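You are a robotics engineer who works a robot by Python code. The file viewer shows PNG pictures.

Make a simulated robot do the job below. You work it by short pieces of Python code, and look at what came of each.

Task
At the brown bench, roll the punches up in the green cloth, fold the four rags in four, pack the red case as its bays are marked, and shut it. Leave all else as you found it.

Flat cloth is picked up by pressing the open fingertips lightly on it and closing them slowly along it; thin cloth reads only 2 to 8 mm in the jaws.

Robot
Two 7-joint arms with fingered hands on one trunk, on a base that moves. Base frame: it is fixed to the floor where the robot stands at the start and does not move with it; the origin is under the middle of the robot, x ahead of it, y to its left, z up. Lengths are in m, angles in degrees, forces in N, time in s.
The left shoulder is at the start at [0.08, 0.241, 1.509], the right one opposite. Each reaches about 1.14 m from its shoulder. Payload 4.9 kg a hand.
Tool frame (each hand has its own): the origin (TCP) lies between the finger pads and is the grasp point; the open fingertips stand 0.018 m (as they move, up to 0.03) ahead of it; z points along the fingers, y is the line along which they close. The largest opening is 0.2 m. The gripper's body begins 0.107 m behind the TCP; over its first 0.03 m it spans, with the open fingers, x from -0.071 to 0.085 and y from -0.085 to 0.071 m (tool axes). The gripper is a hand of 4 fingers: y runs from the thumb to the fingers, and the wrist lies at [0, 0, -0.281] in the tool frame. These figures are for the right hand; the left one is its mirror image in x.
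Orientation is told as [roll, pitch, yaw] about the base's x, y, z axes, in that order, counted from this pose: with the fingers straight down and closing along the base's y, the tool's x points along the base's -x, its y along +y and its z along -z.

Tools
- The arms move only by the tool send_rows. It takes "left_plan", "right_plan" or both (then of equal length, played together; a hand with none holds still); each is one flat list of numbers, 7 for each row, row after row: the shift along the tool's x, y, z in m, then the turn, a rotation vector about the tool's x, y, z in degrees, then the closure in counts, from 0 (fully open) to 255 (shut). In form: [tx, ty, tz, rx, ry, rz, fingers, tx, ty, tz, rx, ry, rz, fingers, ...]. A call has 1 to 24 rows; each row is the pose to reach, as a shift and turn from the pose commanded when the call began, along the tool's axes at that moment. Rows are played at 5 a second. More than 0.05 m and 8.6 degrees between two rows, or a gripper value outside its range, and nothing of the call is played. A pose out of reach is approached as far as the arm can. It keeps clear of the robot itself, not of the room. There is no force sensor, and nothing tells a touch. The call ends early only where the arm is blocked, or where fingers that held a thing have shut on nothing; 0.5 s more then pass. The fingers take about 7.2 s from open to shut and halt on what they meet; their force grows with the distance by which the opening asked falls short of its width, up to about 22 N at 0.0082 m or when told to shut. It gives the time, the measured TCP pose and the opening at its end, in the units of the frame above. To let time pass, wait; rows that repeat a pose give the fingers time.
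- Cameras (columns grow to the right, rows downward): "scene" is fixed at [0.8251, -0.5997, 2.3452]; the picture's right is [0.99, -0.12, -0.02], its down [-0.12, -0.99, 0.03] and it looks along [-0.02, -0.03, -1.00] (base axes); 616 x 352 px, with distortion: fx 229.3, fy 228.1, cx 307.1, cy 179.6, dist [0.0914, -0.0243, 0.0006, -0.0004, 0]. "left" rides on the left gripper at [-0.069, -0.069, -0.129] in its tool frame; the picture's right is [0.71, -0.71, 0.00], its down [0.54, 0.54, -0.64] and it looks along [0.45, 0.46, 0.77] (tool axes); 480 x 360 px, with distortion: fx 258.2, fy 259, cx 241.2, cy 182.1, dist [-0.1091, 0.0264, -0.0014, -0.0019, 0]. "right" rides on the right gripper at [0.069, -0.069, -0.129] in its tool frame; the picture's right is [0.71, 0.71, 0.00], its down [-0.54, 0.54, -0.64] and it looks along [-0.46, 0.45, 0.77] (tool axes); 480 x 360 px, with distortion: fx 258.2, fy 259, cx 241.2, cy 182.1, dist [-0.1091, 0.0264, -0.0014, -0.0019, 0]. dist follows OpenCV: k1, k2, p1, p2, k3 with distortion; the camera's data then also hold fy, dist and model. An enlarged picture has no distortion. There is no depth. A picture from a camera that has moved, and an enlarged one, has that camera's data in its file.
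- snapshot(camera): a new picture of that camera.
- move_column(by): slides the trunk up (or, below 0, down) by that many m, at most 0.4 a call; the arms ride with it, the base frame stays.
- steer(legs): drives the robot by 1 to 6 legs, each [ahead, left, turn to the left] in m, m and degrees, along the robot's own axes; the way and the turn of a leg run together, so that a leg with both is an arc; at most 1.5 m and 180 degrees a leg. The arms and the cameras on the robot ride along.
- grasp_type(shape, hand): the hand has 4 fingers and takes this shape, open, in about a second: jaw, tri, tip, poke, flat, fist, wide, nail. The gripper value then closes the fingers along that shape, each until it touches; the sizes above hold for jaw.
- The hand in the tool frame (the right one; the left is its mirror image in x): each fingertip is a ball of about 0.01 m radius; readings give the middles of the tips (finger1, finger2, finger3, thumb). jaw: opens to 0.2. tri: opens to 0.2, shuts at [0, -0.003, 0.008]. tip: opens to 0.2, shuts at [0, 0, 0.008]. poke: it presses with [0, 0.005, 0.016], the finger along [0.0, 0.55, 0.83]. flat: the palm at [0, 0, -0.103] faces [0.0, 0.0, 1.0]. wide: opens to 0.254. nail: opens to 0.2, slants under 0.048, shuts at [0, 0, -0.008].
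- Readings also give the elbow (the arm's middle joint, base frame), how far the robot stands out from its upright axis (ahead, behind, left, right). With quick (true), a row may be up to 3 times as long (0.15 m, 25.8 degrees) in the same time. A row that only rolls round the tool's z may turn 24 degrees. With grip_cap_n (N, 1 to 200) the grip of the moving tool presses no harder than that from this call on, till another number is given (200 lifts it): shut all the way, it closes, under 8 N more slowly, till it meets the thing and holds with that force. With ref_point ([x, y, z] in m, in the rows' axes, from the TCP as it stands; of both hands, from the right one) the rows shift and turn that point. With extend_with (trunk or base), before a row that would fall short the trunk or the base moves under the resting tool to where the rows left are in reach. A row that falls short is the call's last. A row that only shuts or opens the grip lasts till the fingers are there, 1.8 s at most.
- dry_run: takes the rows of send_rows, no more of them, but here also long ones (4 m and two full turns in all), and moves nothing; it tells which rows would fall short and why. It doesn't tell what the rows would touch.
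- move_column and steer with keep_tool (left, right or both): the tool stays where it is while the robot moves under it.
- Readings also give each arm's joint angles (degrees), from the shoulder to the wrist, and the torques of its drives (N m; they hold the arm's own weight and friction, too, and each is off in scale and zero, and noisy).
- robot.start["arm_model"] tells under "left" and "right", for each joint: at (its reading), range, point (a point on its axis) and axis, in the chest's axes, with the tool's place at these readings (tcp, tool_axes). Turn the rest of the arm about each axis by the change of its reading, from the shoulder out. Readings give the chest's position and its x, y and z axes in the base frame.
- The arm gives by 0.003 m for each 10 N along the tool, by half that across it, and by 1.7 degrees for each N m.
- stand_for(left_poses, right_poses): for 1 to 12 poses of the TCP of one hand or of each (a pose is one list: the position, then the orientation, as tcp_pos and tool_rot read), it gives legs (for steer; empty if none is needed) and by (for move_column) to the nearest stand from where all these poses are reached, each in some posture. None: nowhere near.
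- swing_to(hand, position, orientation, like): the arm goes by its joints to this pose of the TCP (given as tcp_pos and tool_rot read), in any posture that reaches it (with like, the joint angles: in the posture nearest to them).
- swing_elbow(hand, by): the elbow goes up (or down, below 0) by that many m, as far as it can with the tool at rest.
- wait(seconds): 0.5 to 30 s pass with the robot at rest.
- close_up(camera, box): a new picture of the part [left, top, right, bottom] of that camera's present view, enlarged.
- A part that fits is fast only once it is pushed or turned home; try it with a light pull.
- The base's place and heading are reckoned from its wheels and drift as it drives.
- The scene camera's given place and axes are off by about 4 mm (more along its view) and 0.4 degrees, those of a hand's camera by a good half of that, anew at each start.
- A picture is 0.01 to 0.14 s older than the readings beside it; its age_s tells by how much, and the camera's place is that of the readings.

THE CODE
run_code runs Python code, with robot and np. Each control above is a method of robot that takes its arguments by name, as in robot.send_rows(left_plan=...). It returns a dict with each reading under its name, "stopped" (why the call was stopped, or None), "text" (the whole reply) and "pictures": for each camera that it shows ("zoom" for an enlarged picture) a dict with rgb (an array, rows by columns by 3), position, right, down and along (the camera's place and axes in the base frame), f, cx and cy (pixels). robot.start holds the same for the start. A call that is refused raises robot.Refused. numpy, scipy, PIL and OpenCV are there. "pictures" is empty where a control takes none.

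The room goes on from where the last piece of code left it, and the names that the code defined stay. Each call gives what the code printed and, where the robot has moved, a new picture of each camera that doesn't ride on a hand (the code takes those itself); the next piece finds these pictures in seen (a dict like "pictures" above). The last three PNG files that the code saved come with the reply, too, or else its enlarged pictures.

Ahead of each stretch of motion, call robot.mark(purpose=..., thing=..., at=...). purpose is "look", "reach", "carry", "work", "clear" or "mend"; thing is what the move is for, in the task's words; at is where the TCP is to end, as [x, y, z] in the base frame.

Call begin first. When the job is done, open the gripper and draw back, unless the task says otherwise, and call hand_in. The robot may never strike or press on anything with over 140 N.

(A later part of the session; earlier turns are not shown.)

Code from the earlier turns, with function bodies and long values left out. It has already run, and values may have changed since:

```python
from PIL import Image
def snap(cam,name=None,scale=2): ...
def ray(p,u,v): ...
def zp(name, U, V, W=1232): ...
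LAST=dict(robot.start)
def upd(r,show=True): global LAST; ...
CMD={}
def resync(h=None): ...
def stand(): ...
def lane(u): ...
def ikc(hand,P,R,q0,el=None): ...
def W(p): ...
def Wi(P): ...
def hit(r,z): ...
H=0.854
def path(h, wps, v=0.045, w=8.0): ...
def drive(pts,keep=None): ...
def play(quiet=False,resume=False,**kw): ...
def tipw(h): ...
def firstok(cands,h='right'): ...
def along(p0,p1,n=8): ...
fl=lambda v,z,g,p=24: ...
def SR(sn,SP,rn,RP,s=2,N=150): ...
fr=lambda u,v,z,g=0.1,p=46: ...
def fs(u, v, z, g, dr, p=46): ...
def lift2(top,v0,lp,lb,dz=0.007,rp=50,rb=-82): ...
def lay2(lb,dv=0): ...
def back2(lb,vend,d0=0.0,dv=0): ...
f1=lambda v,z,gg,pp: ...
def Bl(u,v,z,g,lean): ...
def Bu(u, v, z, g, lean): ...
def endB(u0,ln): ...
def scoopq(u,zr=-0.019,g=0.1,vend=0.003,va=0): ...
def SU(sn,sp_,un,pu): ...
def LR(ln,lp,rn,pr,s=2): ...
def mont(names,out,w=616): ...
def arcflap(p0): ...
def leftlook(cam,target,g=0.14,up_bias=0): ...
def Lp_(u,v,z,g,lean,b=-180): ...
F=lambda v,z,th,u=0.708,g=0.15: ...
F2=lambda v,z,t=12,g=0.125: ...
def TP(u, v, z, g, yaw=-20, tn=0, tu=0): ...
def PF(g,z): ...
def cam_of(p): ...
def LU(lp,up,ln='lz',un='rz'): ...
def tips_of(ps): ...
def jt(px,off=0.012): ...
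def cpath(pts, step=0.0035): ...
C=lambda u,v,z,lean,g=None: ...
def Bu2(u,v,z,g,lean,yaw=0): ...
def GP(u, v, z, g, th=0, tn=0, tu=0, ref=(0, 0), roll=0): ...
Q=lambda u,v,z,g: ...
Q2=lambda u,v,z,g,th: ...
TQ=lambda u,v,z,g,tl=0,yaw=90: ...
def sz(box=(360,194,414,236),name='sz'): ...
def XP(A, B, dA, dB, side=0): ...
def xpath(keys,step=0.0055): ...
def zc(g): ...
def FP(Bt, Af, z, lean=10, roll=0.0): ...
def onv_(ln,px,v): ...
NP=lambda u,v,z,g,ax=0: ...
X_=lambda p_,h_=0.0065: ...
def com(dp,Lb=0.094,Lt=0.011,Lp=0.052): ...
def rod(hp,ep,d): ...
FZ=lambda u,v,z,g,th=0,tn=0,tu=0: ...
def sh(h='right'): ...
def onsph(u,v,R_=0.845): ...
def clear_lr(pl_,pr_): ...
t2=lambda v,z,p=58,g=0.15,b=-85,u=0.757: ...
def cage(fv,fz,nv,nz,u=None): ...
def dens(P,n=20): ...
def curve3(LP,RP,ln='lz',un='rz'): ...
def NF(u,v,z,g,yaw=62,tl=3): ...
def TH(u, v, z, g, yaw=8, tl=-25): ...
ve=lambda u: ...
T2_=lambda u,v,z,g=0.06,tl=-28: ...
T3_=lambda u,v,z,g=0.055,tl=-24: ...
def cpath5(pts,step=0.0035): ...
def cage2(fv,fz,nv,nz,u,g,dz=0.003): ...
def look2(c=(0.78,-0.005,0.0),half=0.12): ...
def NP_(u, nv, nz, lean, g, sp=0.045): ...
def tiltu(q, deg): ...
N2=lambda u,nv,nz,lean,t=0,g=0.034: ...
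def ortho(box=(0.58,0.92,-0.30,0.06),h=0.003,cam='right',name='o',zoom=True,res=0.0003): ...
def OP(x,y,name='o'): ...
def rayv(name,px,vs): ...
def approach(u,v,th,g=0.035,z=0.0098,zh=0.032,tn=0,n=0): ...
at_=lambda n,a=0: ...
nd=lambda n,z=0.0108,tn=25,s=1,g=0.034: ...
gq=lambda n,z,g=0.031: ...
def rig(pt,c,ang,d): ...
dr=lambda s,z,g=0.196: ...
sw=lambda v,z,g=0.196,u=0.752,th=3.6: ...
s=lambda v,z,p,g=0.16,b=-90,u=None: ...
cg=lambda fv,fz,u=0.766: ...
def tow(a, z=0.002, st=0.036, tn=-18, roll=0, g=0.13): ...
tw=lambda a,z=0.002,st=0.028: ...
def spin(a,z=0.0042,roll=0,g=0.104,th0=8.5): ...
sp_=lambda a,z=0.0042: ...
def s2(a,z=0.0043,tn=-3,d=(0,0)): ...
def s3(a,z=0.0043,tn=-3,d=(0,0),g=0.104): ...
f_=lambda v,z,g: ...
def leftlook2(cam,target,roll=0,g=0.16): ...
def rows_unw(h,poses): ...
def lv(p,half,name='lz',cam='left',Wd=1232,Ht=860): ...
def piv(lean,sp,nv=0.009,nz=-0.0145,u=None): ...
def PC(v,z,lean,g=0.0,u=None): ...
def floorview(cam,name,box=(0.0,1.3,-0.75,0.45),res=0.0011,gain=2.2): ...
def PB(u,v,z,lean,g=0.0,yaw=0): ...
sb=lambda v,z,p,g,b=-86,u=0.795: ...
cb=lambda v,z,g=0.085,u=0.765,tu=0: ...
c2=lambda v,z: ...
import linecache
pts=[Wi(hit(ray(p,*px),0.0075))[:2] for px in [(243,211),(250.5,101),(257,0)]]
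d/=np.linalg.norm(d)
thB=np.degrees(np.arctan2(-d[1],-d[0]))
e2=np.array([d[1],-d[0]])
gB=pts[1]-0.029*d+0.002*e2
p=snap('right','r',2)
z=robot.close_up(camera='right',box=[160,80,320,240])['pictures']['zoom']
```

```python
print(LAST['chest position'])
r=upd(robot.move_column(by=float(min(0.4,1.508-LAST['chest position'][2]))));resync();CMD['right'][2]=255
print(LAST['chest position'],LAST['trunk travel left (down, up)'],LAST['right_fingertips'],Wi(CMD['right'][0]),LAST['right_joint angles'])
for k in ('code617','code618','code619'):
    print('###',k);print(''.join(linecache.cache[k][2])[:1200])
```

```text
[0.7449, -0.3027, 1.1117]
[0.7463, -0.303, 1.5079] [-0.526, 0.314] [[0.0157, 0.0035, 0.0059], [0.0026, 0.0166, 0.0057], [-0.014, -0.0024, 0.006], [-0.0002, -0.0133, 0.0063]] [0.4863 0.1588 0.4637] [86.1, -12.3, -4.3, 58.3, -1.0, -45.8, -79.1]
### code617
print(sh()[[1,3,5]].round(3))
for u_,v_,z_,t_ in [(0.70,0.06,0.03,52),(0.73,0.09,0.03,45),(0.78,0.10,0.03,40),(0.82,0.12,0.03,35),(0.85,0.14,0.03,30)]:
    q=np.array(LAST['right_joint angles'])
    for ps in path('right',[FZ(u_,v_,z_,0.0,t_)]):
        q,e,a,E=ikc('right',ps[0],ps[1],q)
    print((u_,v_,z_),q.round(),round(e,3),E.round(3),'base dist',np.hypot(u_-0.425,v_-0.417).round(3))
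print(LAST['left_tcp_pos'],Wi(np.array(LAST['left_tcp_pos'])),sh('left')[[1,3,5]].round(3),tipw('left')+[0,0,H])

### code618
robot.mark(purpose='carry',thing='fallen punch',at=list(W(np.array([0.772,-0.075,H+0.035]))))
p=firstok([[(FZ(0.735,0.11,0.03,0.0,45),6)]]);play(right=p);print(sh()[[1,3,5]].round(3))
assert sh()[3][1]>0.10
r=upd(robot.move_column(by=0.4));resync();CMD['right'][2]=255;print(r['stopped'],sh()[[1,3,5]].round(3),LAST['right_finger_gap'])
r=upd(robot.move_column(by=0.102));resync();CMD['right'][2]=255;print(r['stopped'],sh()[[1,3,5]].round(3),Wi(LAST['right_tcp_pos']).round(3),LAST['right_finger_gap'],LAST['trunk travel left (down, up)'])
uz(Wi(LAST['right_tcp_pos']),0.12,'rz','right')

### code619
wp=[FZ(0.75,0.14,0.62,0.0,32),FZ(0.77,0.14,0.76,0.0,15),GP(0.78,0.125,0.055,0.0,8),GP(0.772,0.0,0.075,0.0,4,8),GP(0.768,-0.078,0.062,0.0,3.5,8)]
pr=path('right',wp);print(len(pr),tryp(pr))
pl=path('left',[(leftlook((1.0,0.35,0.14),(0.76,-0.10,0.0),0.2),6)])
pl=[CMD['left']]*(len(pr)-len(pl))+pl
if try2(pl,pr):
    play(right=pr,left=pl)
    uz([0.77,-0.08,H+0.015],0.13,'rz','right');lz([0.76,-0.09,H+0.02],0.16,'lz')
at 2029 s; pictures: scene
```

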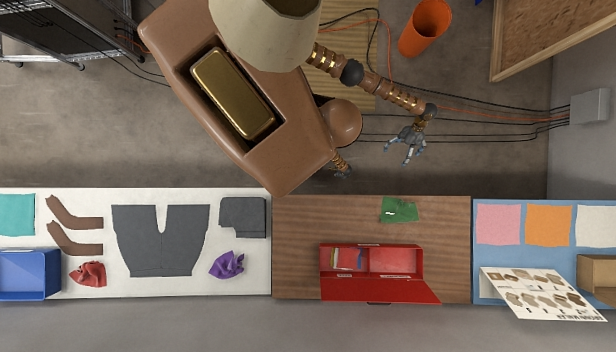

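```python
wp=[(FZ(0.49,0.165,0.55,0.0,-50),7),(FZ(0.49,0.17,0.66,0.0,-110),9),(FZ(0.49,0.17,0.78,0.0,-165),8),(FZ(0.49,0.16,0.90,0.0,-188),5)]
pr=path('right',wp);print(len(pr))
r=robot.dry_run(right_plan=rows_unw('right',pr[::-1][::2][::-1]));print(r['text'][:900])
q=np.array(LAST['right_joint angles'])
for ps in pr[::3]+[pr[-1]]:
    q,e,a,E=ikc('right',ps[0],ps[1],q);print(q.round(),round(e,3),E.round(2))
```

```text
29
every row is in reach
right fingertips at the last pose, as now bent (base frame): [[1.097, -0.631, 0.903], [1.08, -0.626, 0.903], [1.088, -0.602, 0.903], [1.104, -0.609, 0.903]]
[ 87. -13.  -4.  61.  -0. -48. -75.] 0.0 [0.31 0.35 1.06]
[ 92. -17.  -7.  72.  -2. -55. -58.] 0.0 [0.29 0.39 1.07]
[ 98. -21.  -9.  81.  -3. -61. -43.] 0.0 [0.29 0.42 1.07]
[104. -24. -12.  89.  -5. -66. -26.] 0.0 [0.29 0.45 1.08]
[107. -27. -14.  96.  -6. -70.  -9.] 0.0 [0.29 0.47 1.09]
[107. -29. -14. 103.  -6. -75.  11.] 0.0 [0.28 0.48 1.1 ]
[107. -31. -14. 110.  -7. -81.  31.] 0.0 [0.28 0.49 1.1 ]
[107. -32. -14. 117.  -7. -86.  51.] 0.0 [0.28 0.5  1.11]
[107. -33. -15. 125.  -8. -94.  69.] 0.0 [0.28 0.51 1.11]
[ 107.  -31.  -16.  134.   -8. -104.   83.] 0.0 [0.28 0.5  1.1 ]
[ 107.  -30.  -17.  137.   -8. -108.   87.] 0.0 [0.28 0.49 1.1 ]
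at 2029 s; pictures: scene
```

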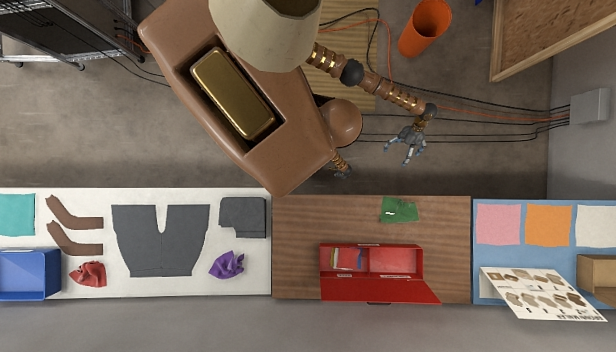

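```python
wp=[(FZ(0.49,0.165,0.55,0.0,-50),7),(FZ(0.49,0.165,0.66,0.0,-110),9),(FZ(0.485,0.16,0.78,0.0,-165),8),(FZ(0.475,0.145,0.895,0.0,-186),5),(GP(0.465,0.06,0.06,0.0,-188),4),(GP(0.455,-0.04,0.06,0.0,-188),4)]
pr=path('right',wp);print(len(pr))
r=robot.dry_run(right_plan=rows_unw('right',pr[::-1][::2][::-1]));print(r['text'][:300])
if 'every row' in r['text']:
    play(right=pr);print(LAST['right_fingertips'],sh()[[1,3,5]].round(3))
    snap('right','r',2)
```

```text
37
every row is in reach
right fingertips at the last pose, as now bent (base frame): [[1.039, -0.825, 0.917], [1.021, -0.82, 0.917], [1.029, -0.796, 0.917], [1.045, -0.803, 0.917]]
right t 2038.6 tcp [ 0.454  -0.0395  0.9226] err [-1.   0.6  0.6] gap 0.0189 q [59.6, -12.9, 41.4, 125.6, 9.5, -115.2, 86.5]
[[0.0157, 0.0035, 0.0059], [0.0026, 0.0166, 0.0057], [-0.014, -0.0024, 0.006], [-0.0002, -0.0133, 0.0063]] [[ 0.318  0.312  1.508]
 [ 0.243  0.306  1.065]
 [ 0.45  -0.023  1.21 ]]
at 2039 s; pictures: scene, s_r.png
```

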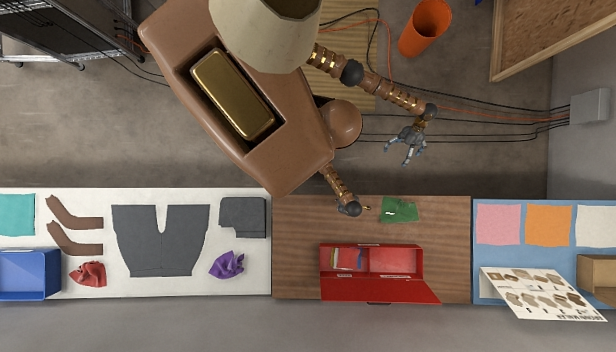

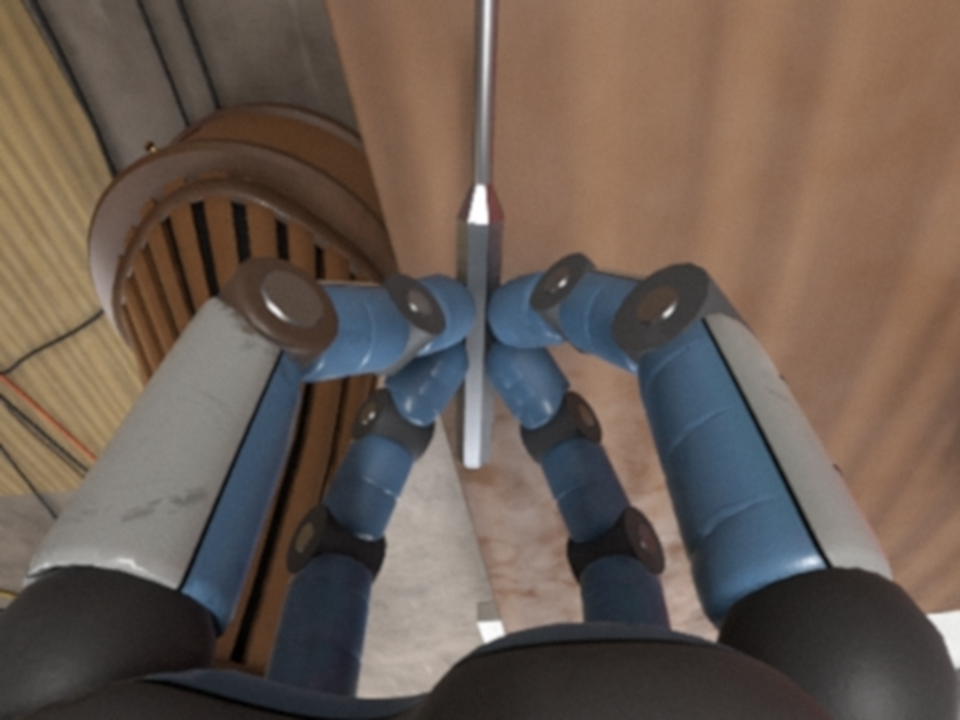

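```python
print(stand(),lane(0.27),lane(0.426))
r=drive([lane(0.27),lane(0.426)]);CMD['right'][2]=255
print(LAST['right_fingertips'],Wi(CMD['right'][0]).round(3),Wi(CMD['left'][0]).round(3))
snap('right','r',2);ortho((0.64,0.98,-0.24,0.04),0.003,'right','o')
Image.open('ref_o.png').save('z_ref.png')
```

```text
[ 0.1172  0.4346 39.3335] [ 0.27    0.4256 41.4307] [ 0.426   0.4158 42.5973]
[[0.111, -0.106, 2.097], [0.109, -0.112, 1.167]] 3.0 stand [ 0.4307  0.4178 42.6219] [0.0768 0.0591 0.0593] None
[[0.0157, 0.0035, 0.0059], [0.0026, 0.0166, 0.0057], [-0.014, -0.0024, 0.006], [-0.0002, -0.0133, 0.0063]] [ 0.794 -0.036  0.923] [1.086 0.286 0.991]
at 2042 s; pictures: scene, s_r.png, z_o.png, z_ref.png
```

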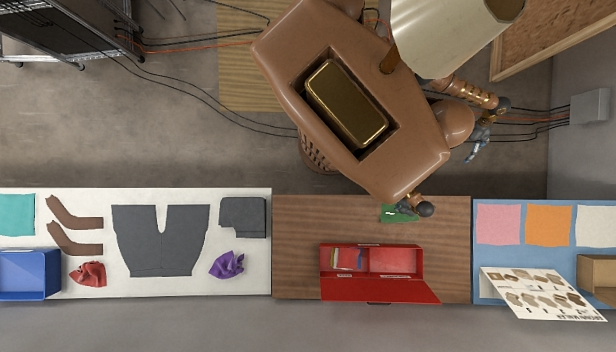

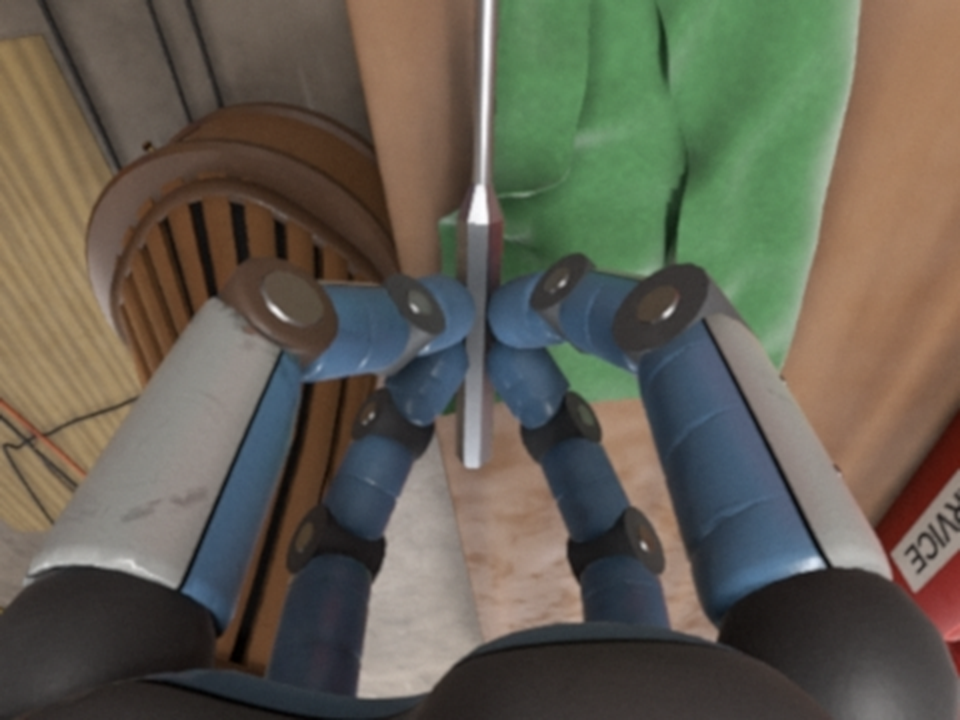

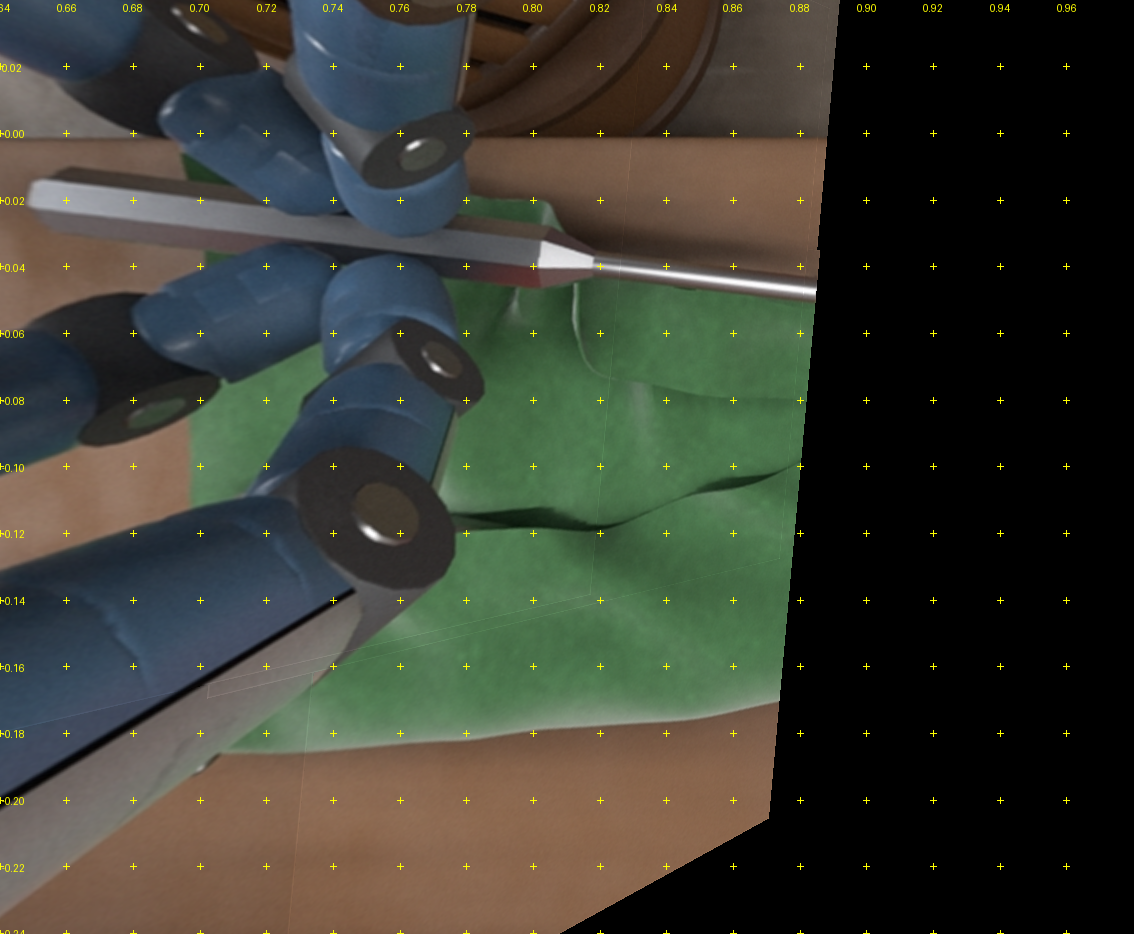

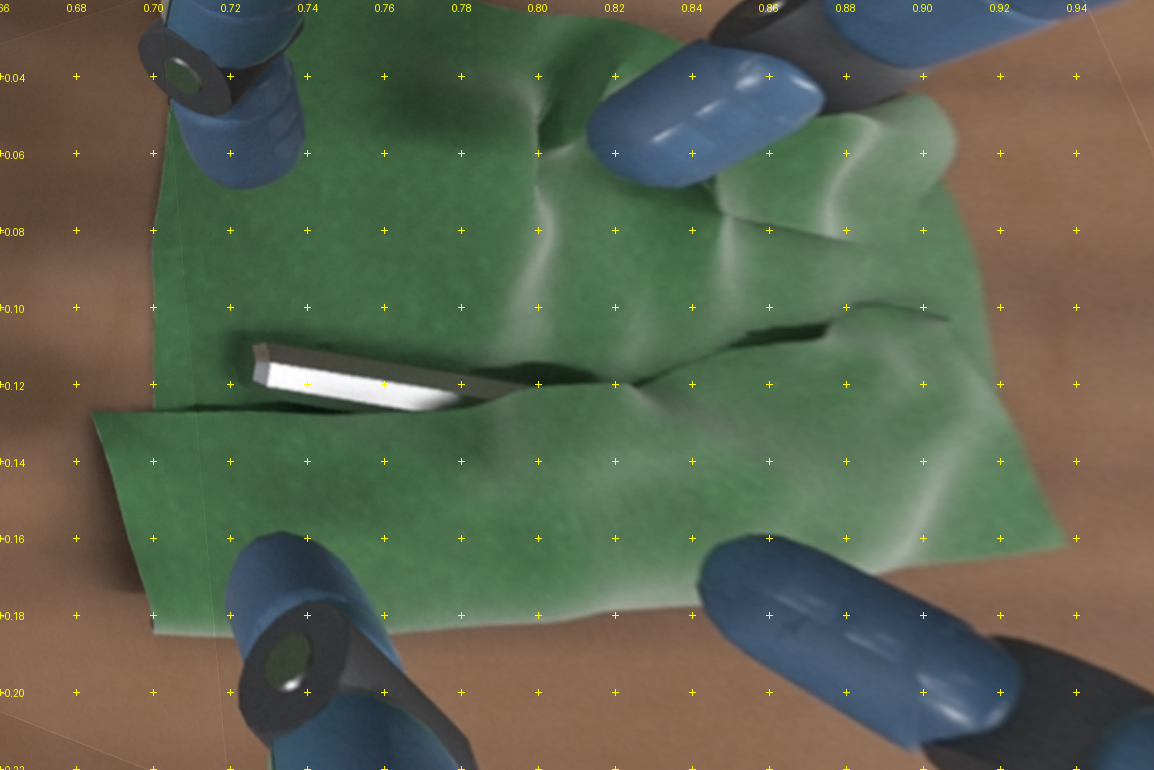

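```python
lv([0.80,-0.10,0.005],0.16,'l','left');ortho((0.64,0.98,-0.24,0.04),0.003,'left','ol');sz([355,185,445,236])
```

```text
at 2042 s; pictures: z_l.png, z_ol.png, z_sz.png
```

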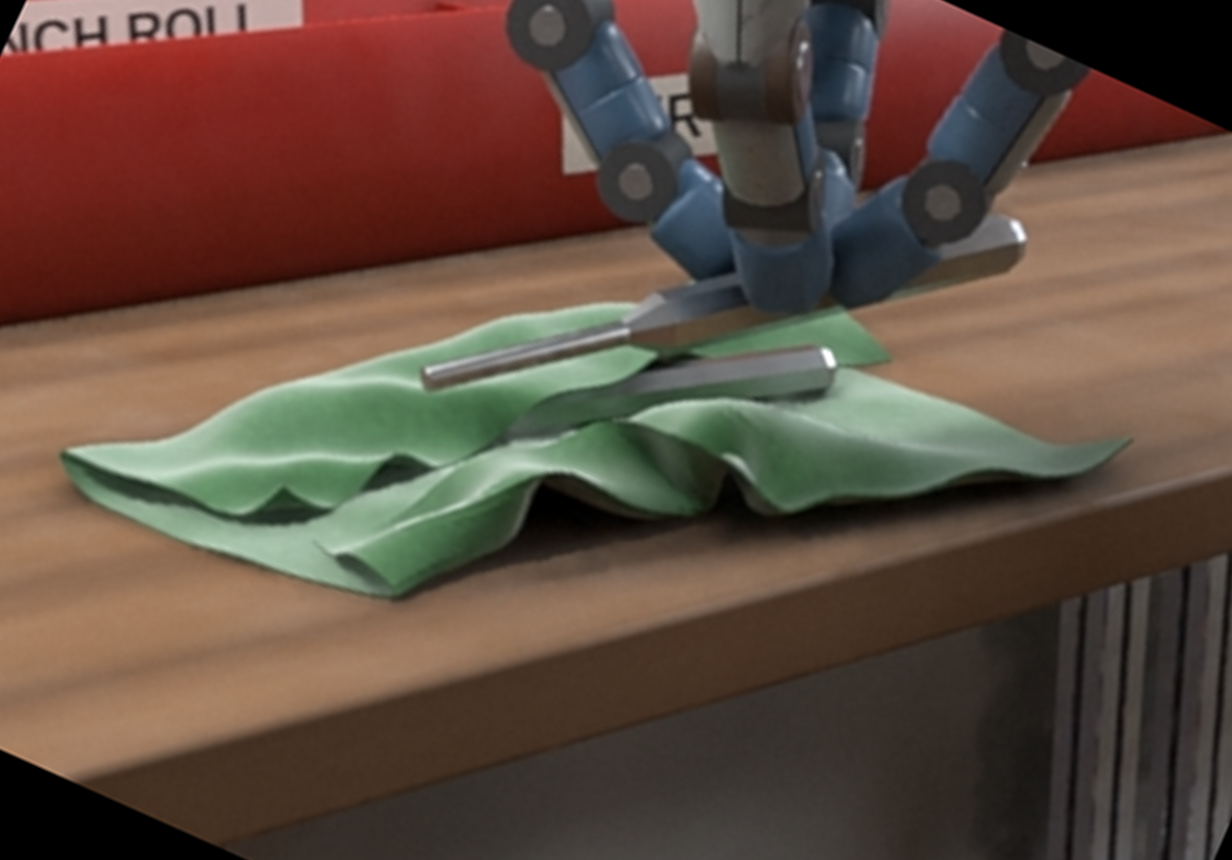

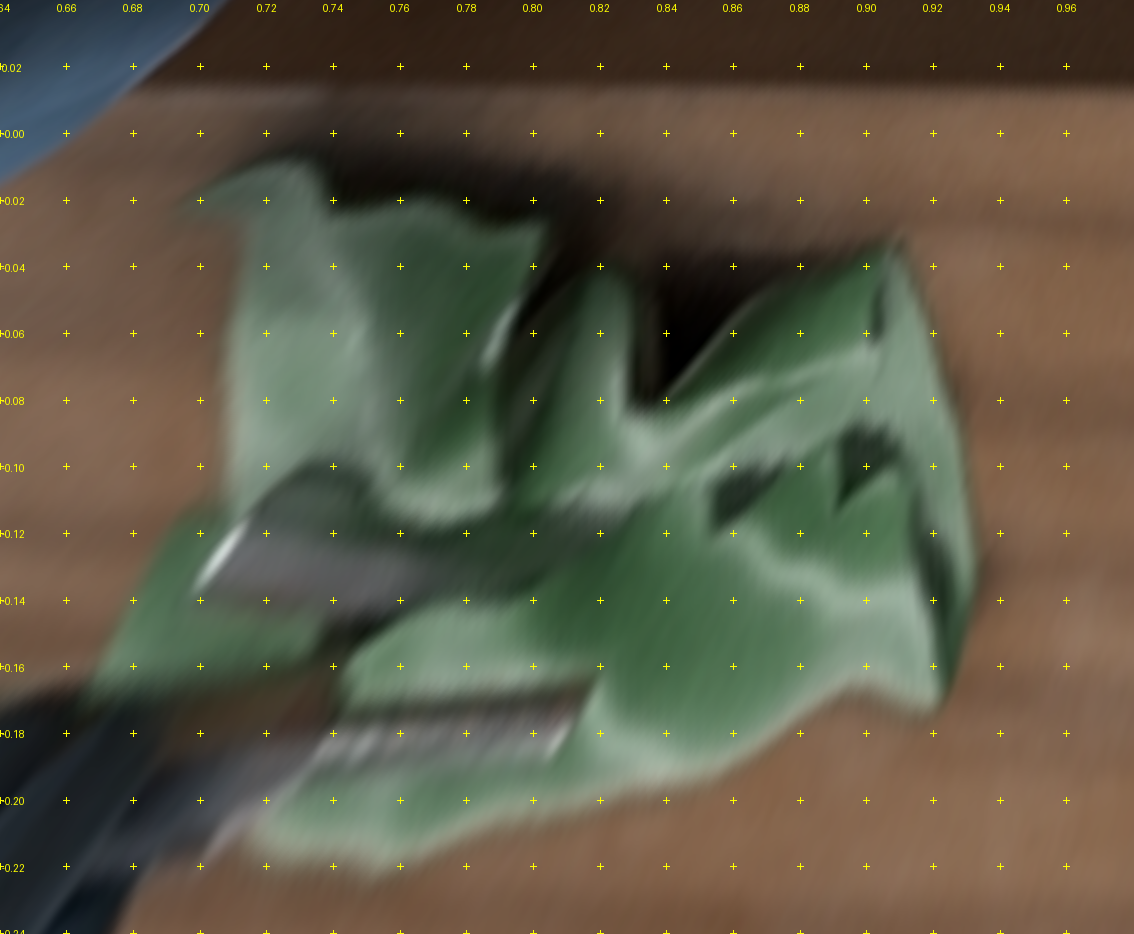

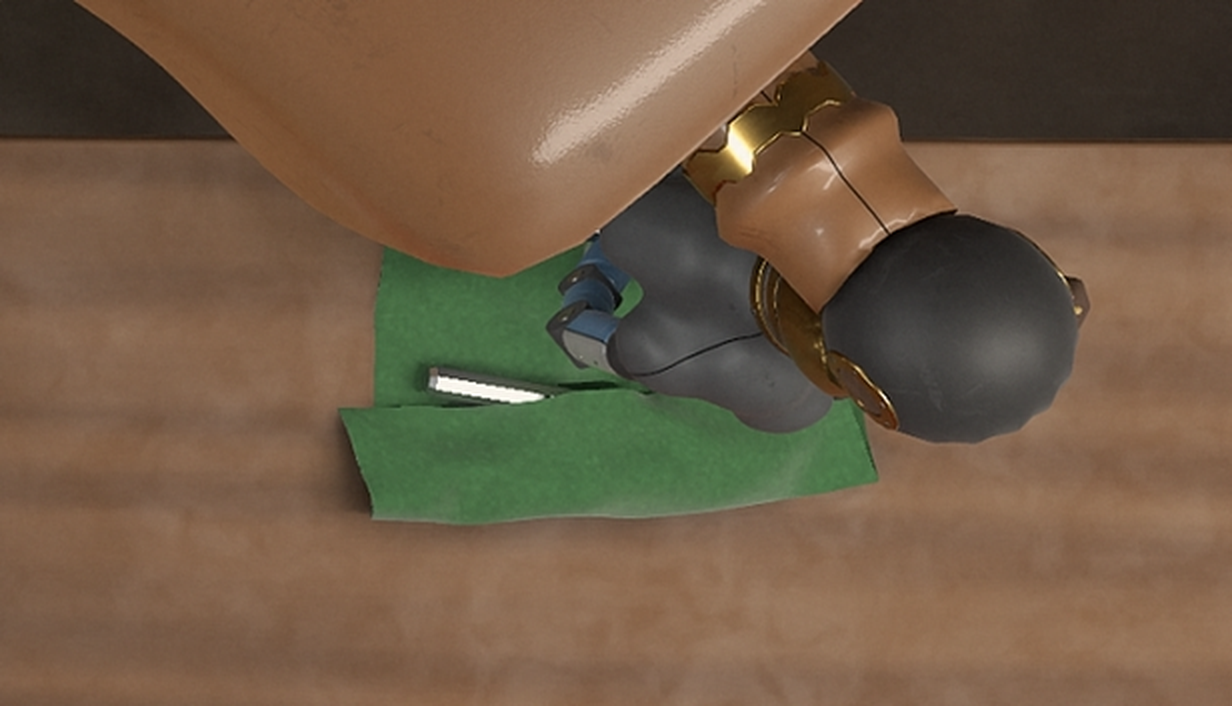

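```python
robot.mark(purpose='carry',thing='punch onto the green cloth',at=list(map(float,GP(0.797,-0.087,0.012,0.0,-180)[0])))
p=firstok([[(GP(0.797,-0.08,0.04,0.0,-181),3),(GP(0.797,-0.087,0.02,0.0,-180),2),(GP(0.797,-0.087,0.0125,0.0,-180),2)]])
play(right=p);print(LAST['right_fingertips']);lv([0.80,-0.10,0.005],0.14,'l','left');snap('right','r',2)
```

```text
cand 0 7
right t 2043.4 tcp [ 0.7963 -0.0874  0.8751] err [-0.7 -0.3  0.6] gap 0.0189 q [58.9, -7.4, 47.0, 114.5, 6.2, -109.1, 73.7]
[[0.0168, 0.0036, 0.0059], [0.0026, 0.0166, 0.0057], [-0.014, -0.0024, 0.006], [-0.0002, -0.0133, 0.0063]]
at 2043 s; pictures: scene, z_l.png, s_r.png
```

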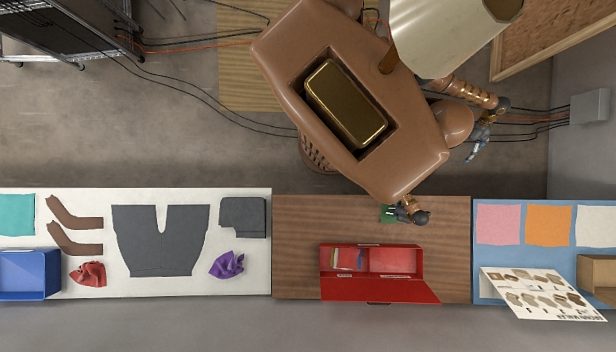

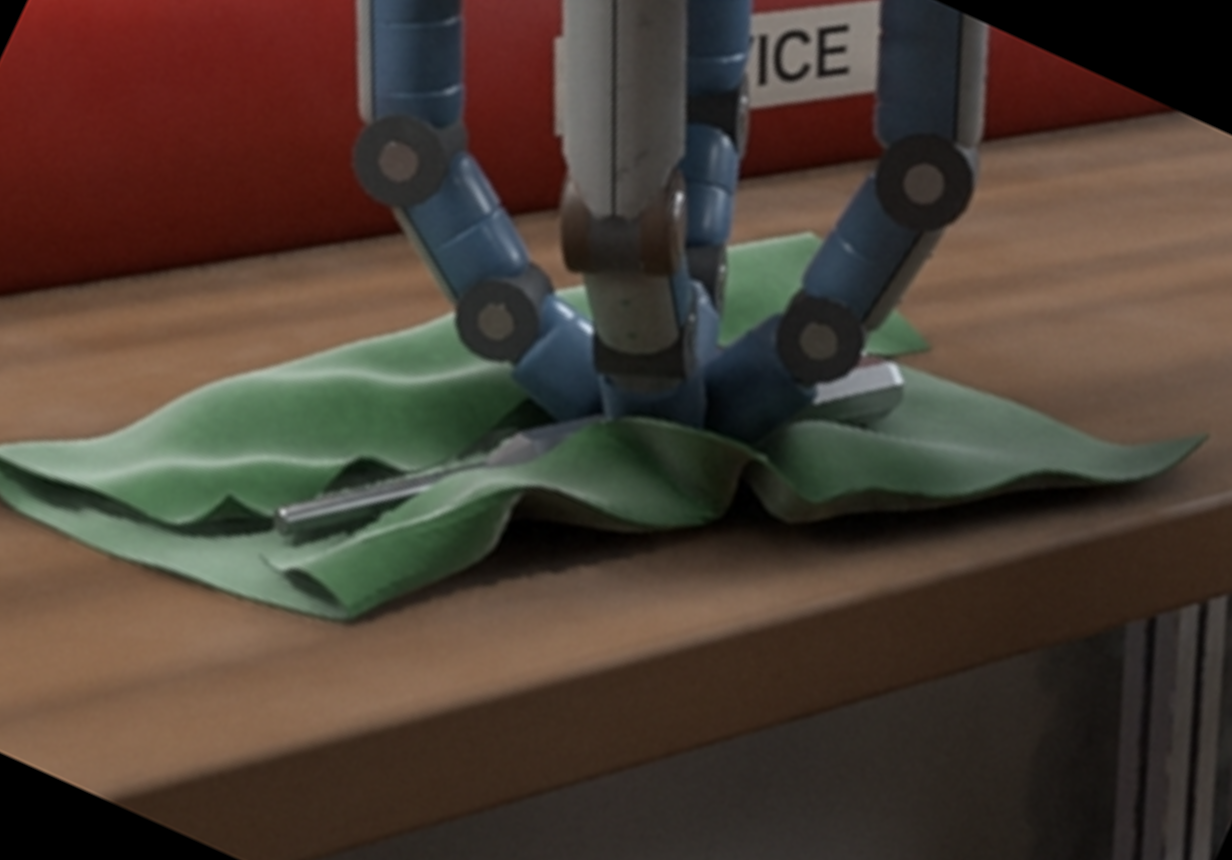

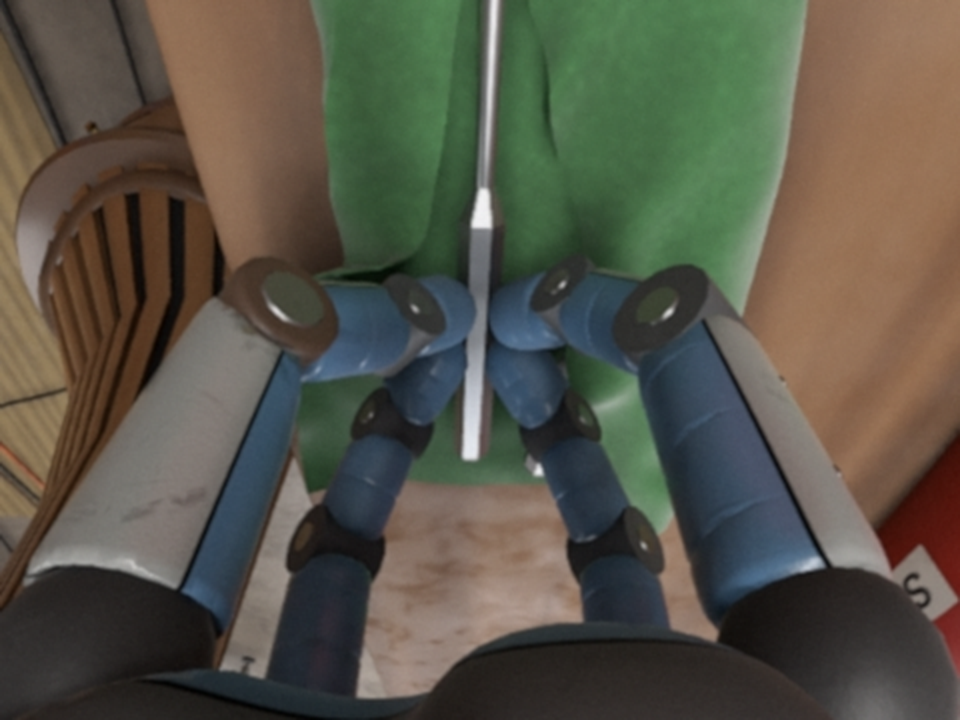

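```python
p_=snap('right')
h1=Wi(hit(ray(p_,235,229),H+0.010));h2=Wi(hit(ray(p_,268,237),H+0.010));print(h1.round(4),h2.round(4))
du=float(np.clip(h2[0]-h1[0],-0.008,0));u1=0.797+du
play(right=[GP(u1,-0.088,0.0115,0.0,-179)],quiet=True,resume=True)
robot.mark(purpose='clear',thing='punch on the green cloth',at=list(map(float,GP(u1,-0.088,0.05,0.04,-179)[0])))
play(right=[GP(u1,-0.088,0.0115,0.032,-179)],quiet=True,resume=True)
play(right=path('right',[(GP(u1,-0.088,0.03,0.036,-179),2),(GP(u1,-0.088,0.05,0.05,-175),2)]),resume=True)
ortho((0.64,0.98,-0.24,0.04),0.006,'right','o');lv([0.80,-0.10,0.005],0.14,'l','left')
```

```text
[ 0.7248 -0.0822  0.864 ] [ 0.714  -0.1108  0.864 ]
right t 2046.4 tcp [ 0.7886 -0.0879  0.9126] err [-0.4  0.2  0.6] gap 0.0489 q [58.9, -6.1, 49.0, 118.8, 5.2, -114.4, 67.0]
at 2046 s; pictures: scene, z_o.png, z_l.png
```

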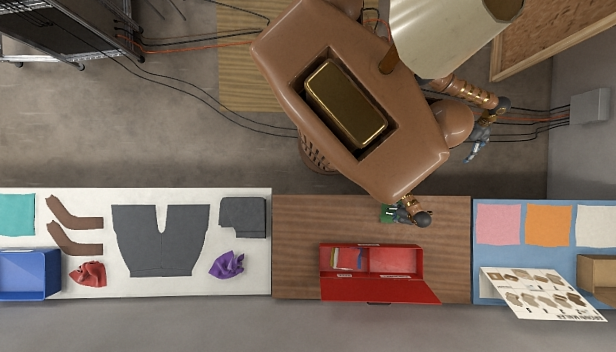

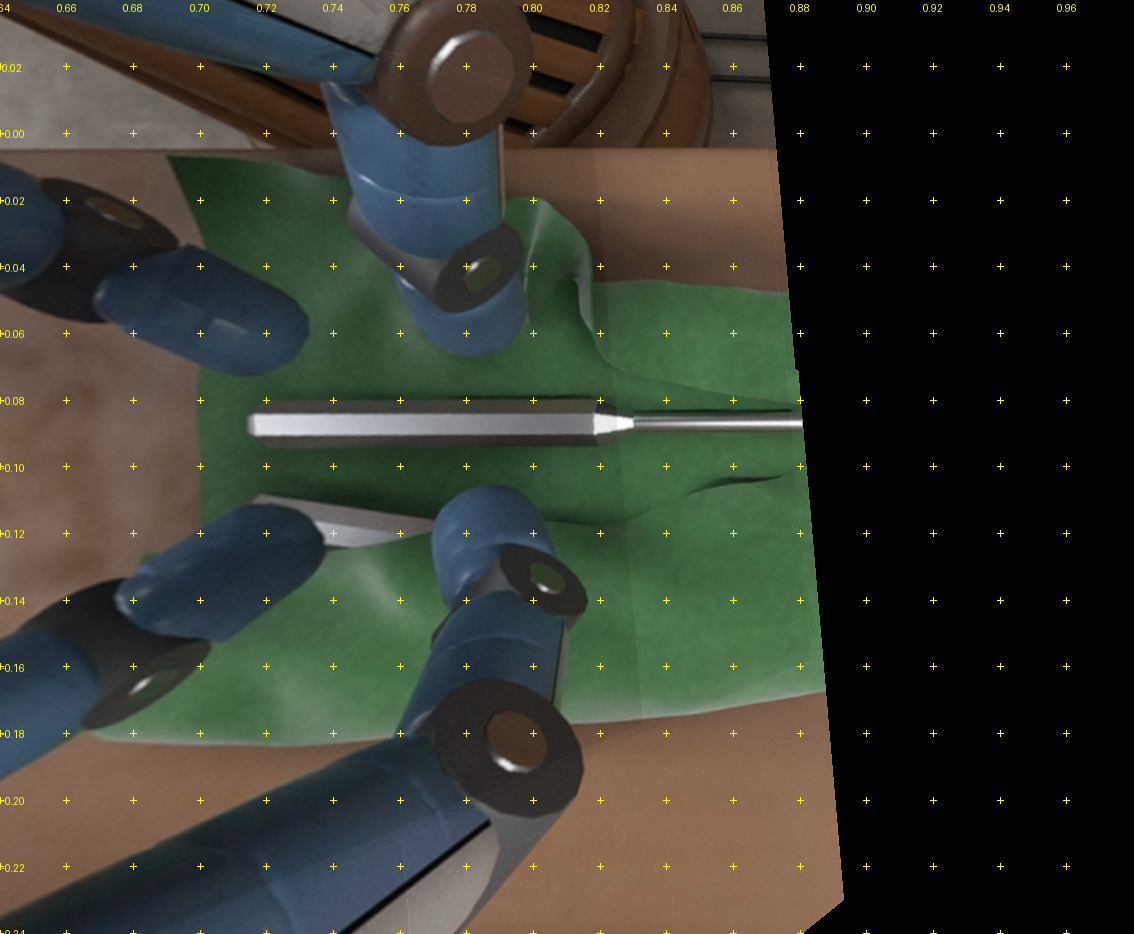

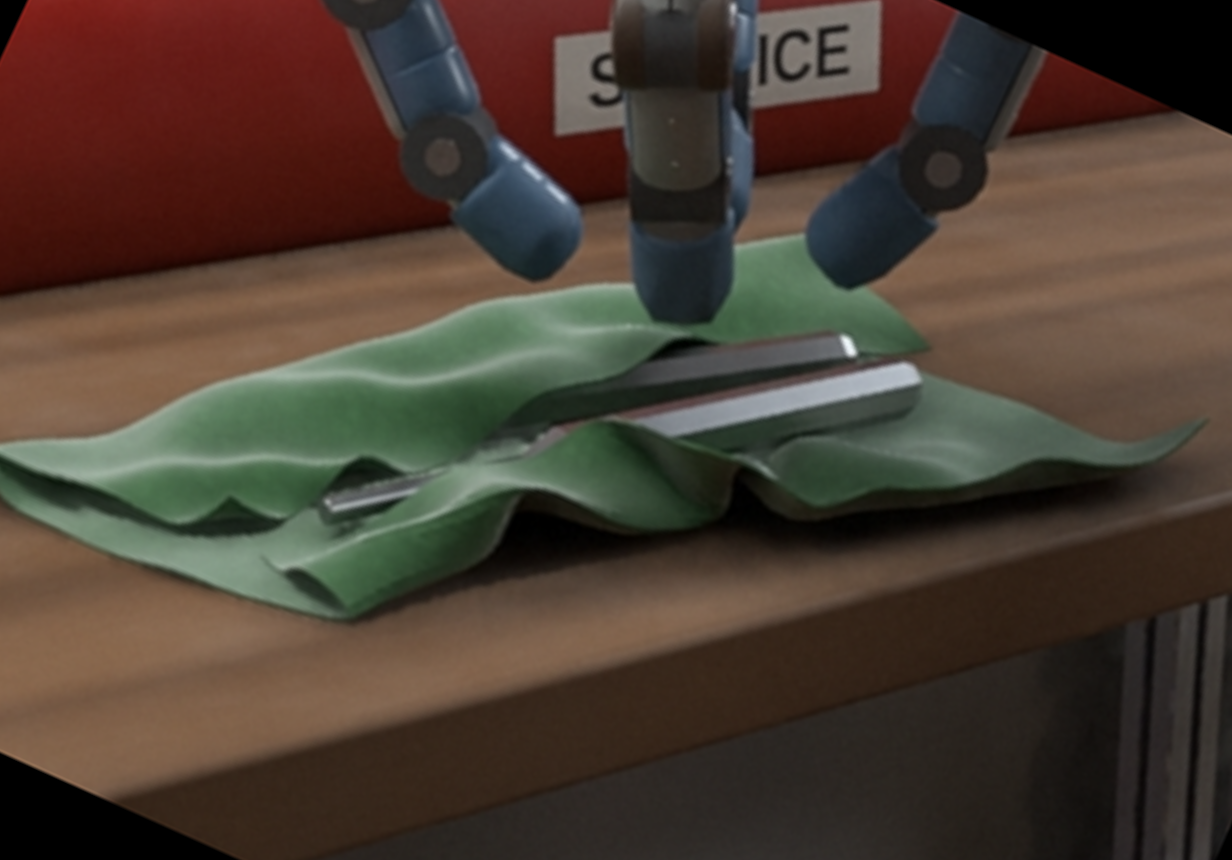

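```python
robot.mark(purpose='look',thing='punches in the green cloth',at=list(map(float,GP(0.655,-0.135,0.05,0.12,0,5,-32)[0])))
wp=[(GP(0.76,-0.10,0.055,0.07,-120,2,-3),7),(GP(0.71,-0.12,0.055,0.10,-60,4,-15),8),(GP(0.665,-0.14,0.06,0.12,0,5,-32),8)]
pr=path('right',wp);print(len(pr),cam_of(pr[-1]),tips_of(pr[-1]).round(3))
r=robot.dry_run(right_plan=rows_unw('right',pr[::-1][::2][::-1]));print(r['text'][:300])
if 'every row' in r['text']:
    play(right=pr,resume=True);lv([0.71,-0.145,0.005],0.06,'r','right')
```

```text
23 (array([ 0.51 , -0.128,  0.124]), array([ 0.95, -0.07, -0.31])) [[ 0.626 -0.091  0.03 ]
 [ 0.709 -0.091  0.082]
 [ 0.704 -0.189  0.09 ]
 [ 0.621 -0.189  0.038]]
every row is in reach
right fingertips at the last pose, as now bent (base frame): [[1.215, -0.909, 0.9], [1.256, -0.914, 0.925], [1.248, -0.961, 0.929], [1.207, -0.956, 0.903]]
right t 2052.1 tcp [ 0.66   -0.1387  0.9212] err [-0.7  0.7  0.4] gap 0.1191 q [72.0, -10.2, 70.7, 112.4, 44.0, -104.1, -130.5]
at 2052 s; pictures: scene, z_r.png
```

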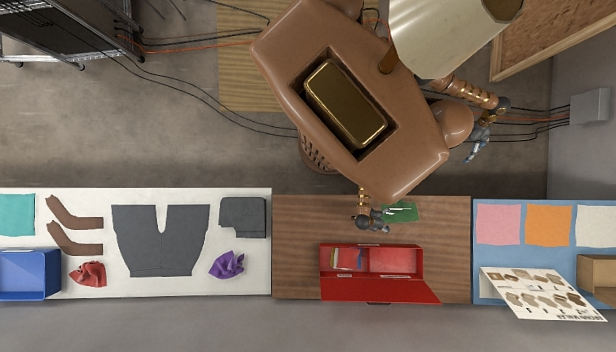

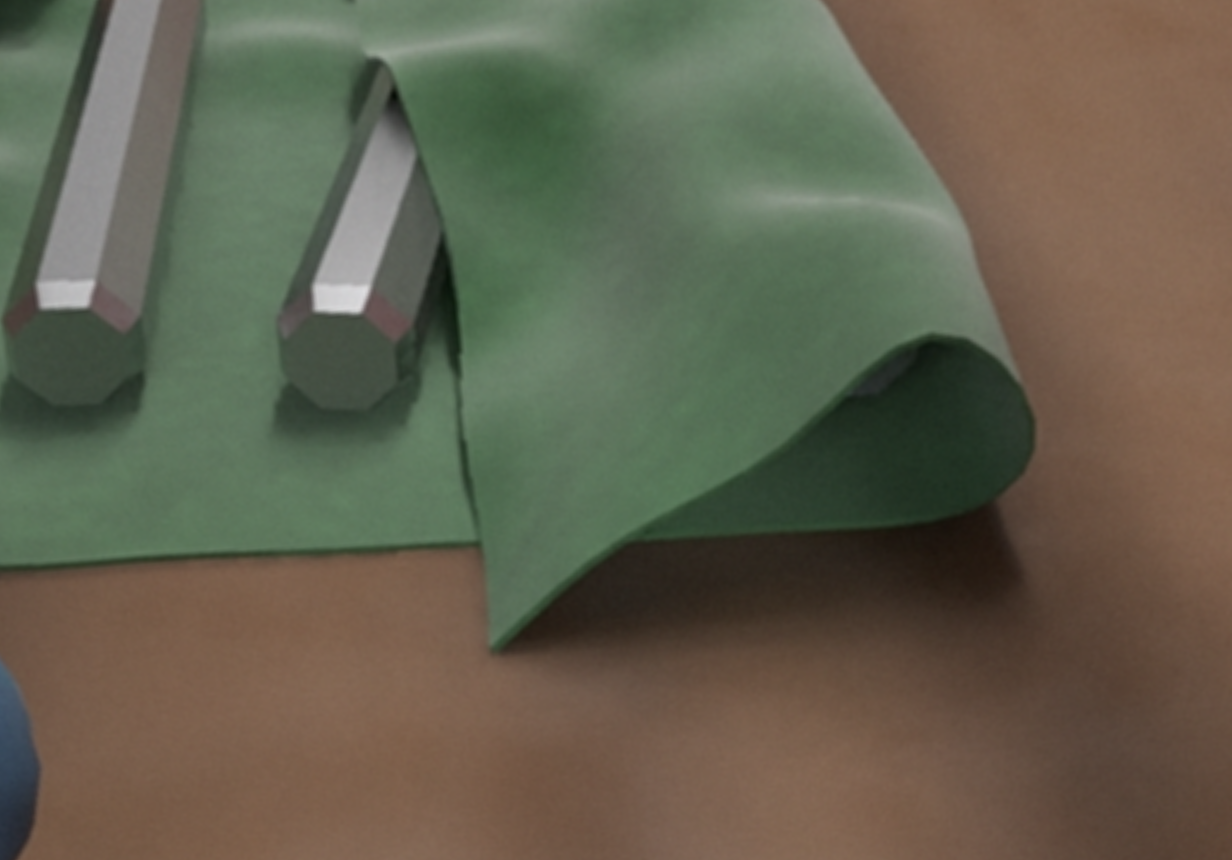

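```python
for px,h_ in [((850,395),-0.002),((880,393),-0.002),((915,360),0.002),((340,408),-0.002),((70,405),-0.002),((730,200),0.013),((950,215),0.013),((1033,430),0.008),((492,650),-0.002),((640,540),-0.002),((935,335),0.018)]:
    print(px,(Wi(hit(zp('r',*px),H+h_))-[0,0,H]).round(4))
lv([0.79,-0.145,0.005],0.055,'r2','right');lv([0.722,-0.16,0.002],0.022,'r3','right');lv([0.80,-0.145,0.008],0.12,'l','left')
```

```text
(850, 395) [ 0.7271 -0.1712 -0.002 ]
(880, 393) [ 0.7273 -0.1745 -0.002 ]
(915, 360) [ 0.727  -0.1779  0.002 ]
(340, 408) [ 0.7288 -0.1175 -0.002 ]
(70, 405) [ 0.7317 -0.0893 -0.002 ]
(730, 200) [ 0.7445 -0.1602  0.013 ]
(950, 215) [ 0.7388 -0.1833  0.013 ]
(1033, 430) [ 0.7017 -0.184   0.008 ]
(492, 650) [ 0.6842 -0.1318 -0.002 ]
(640, 540) [ 0.701  -0.1466 -0.002 ]
(935, 335) [ 0.7029 -0.1742  0.018 ]
at 2052 s; pictures: z_r2.png, z_r3.png, z_l.png
```

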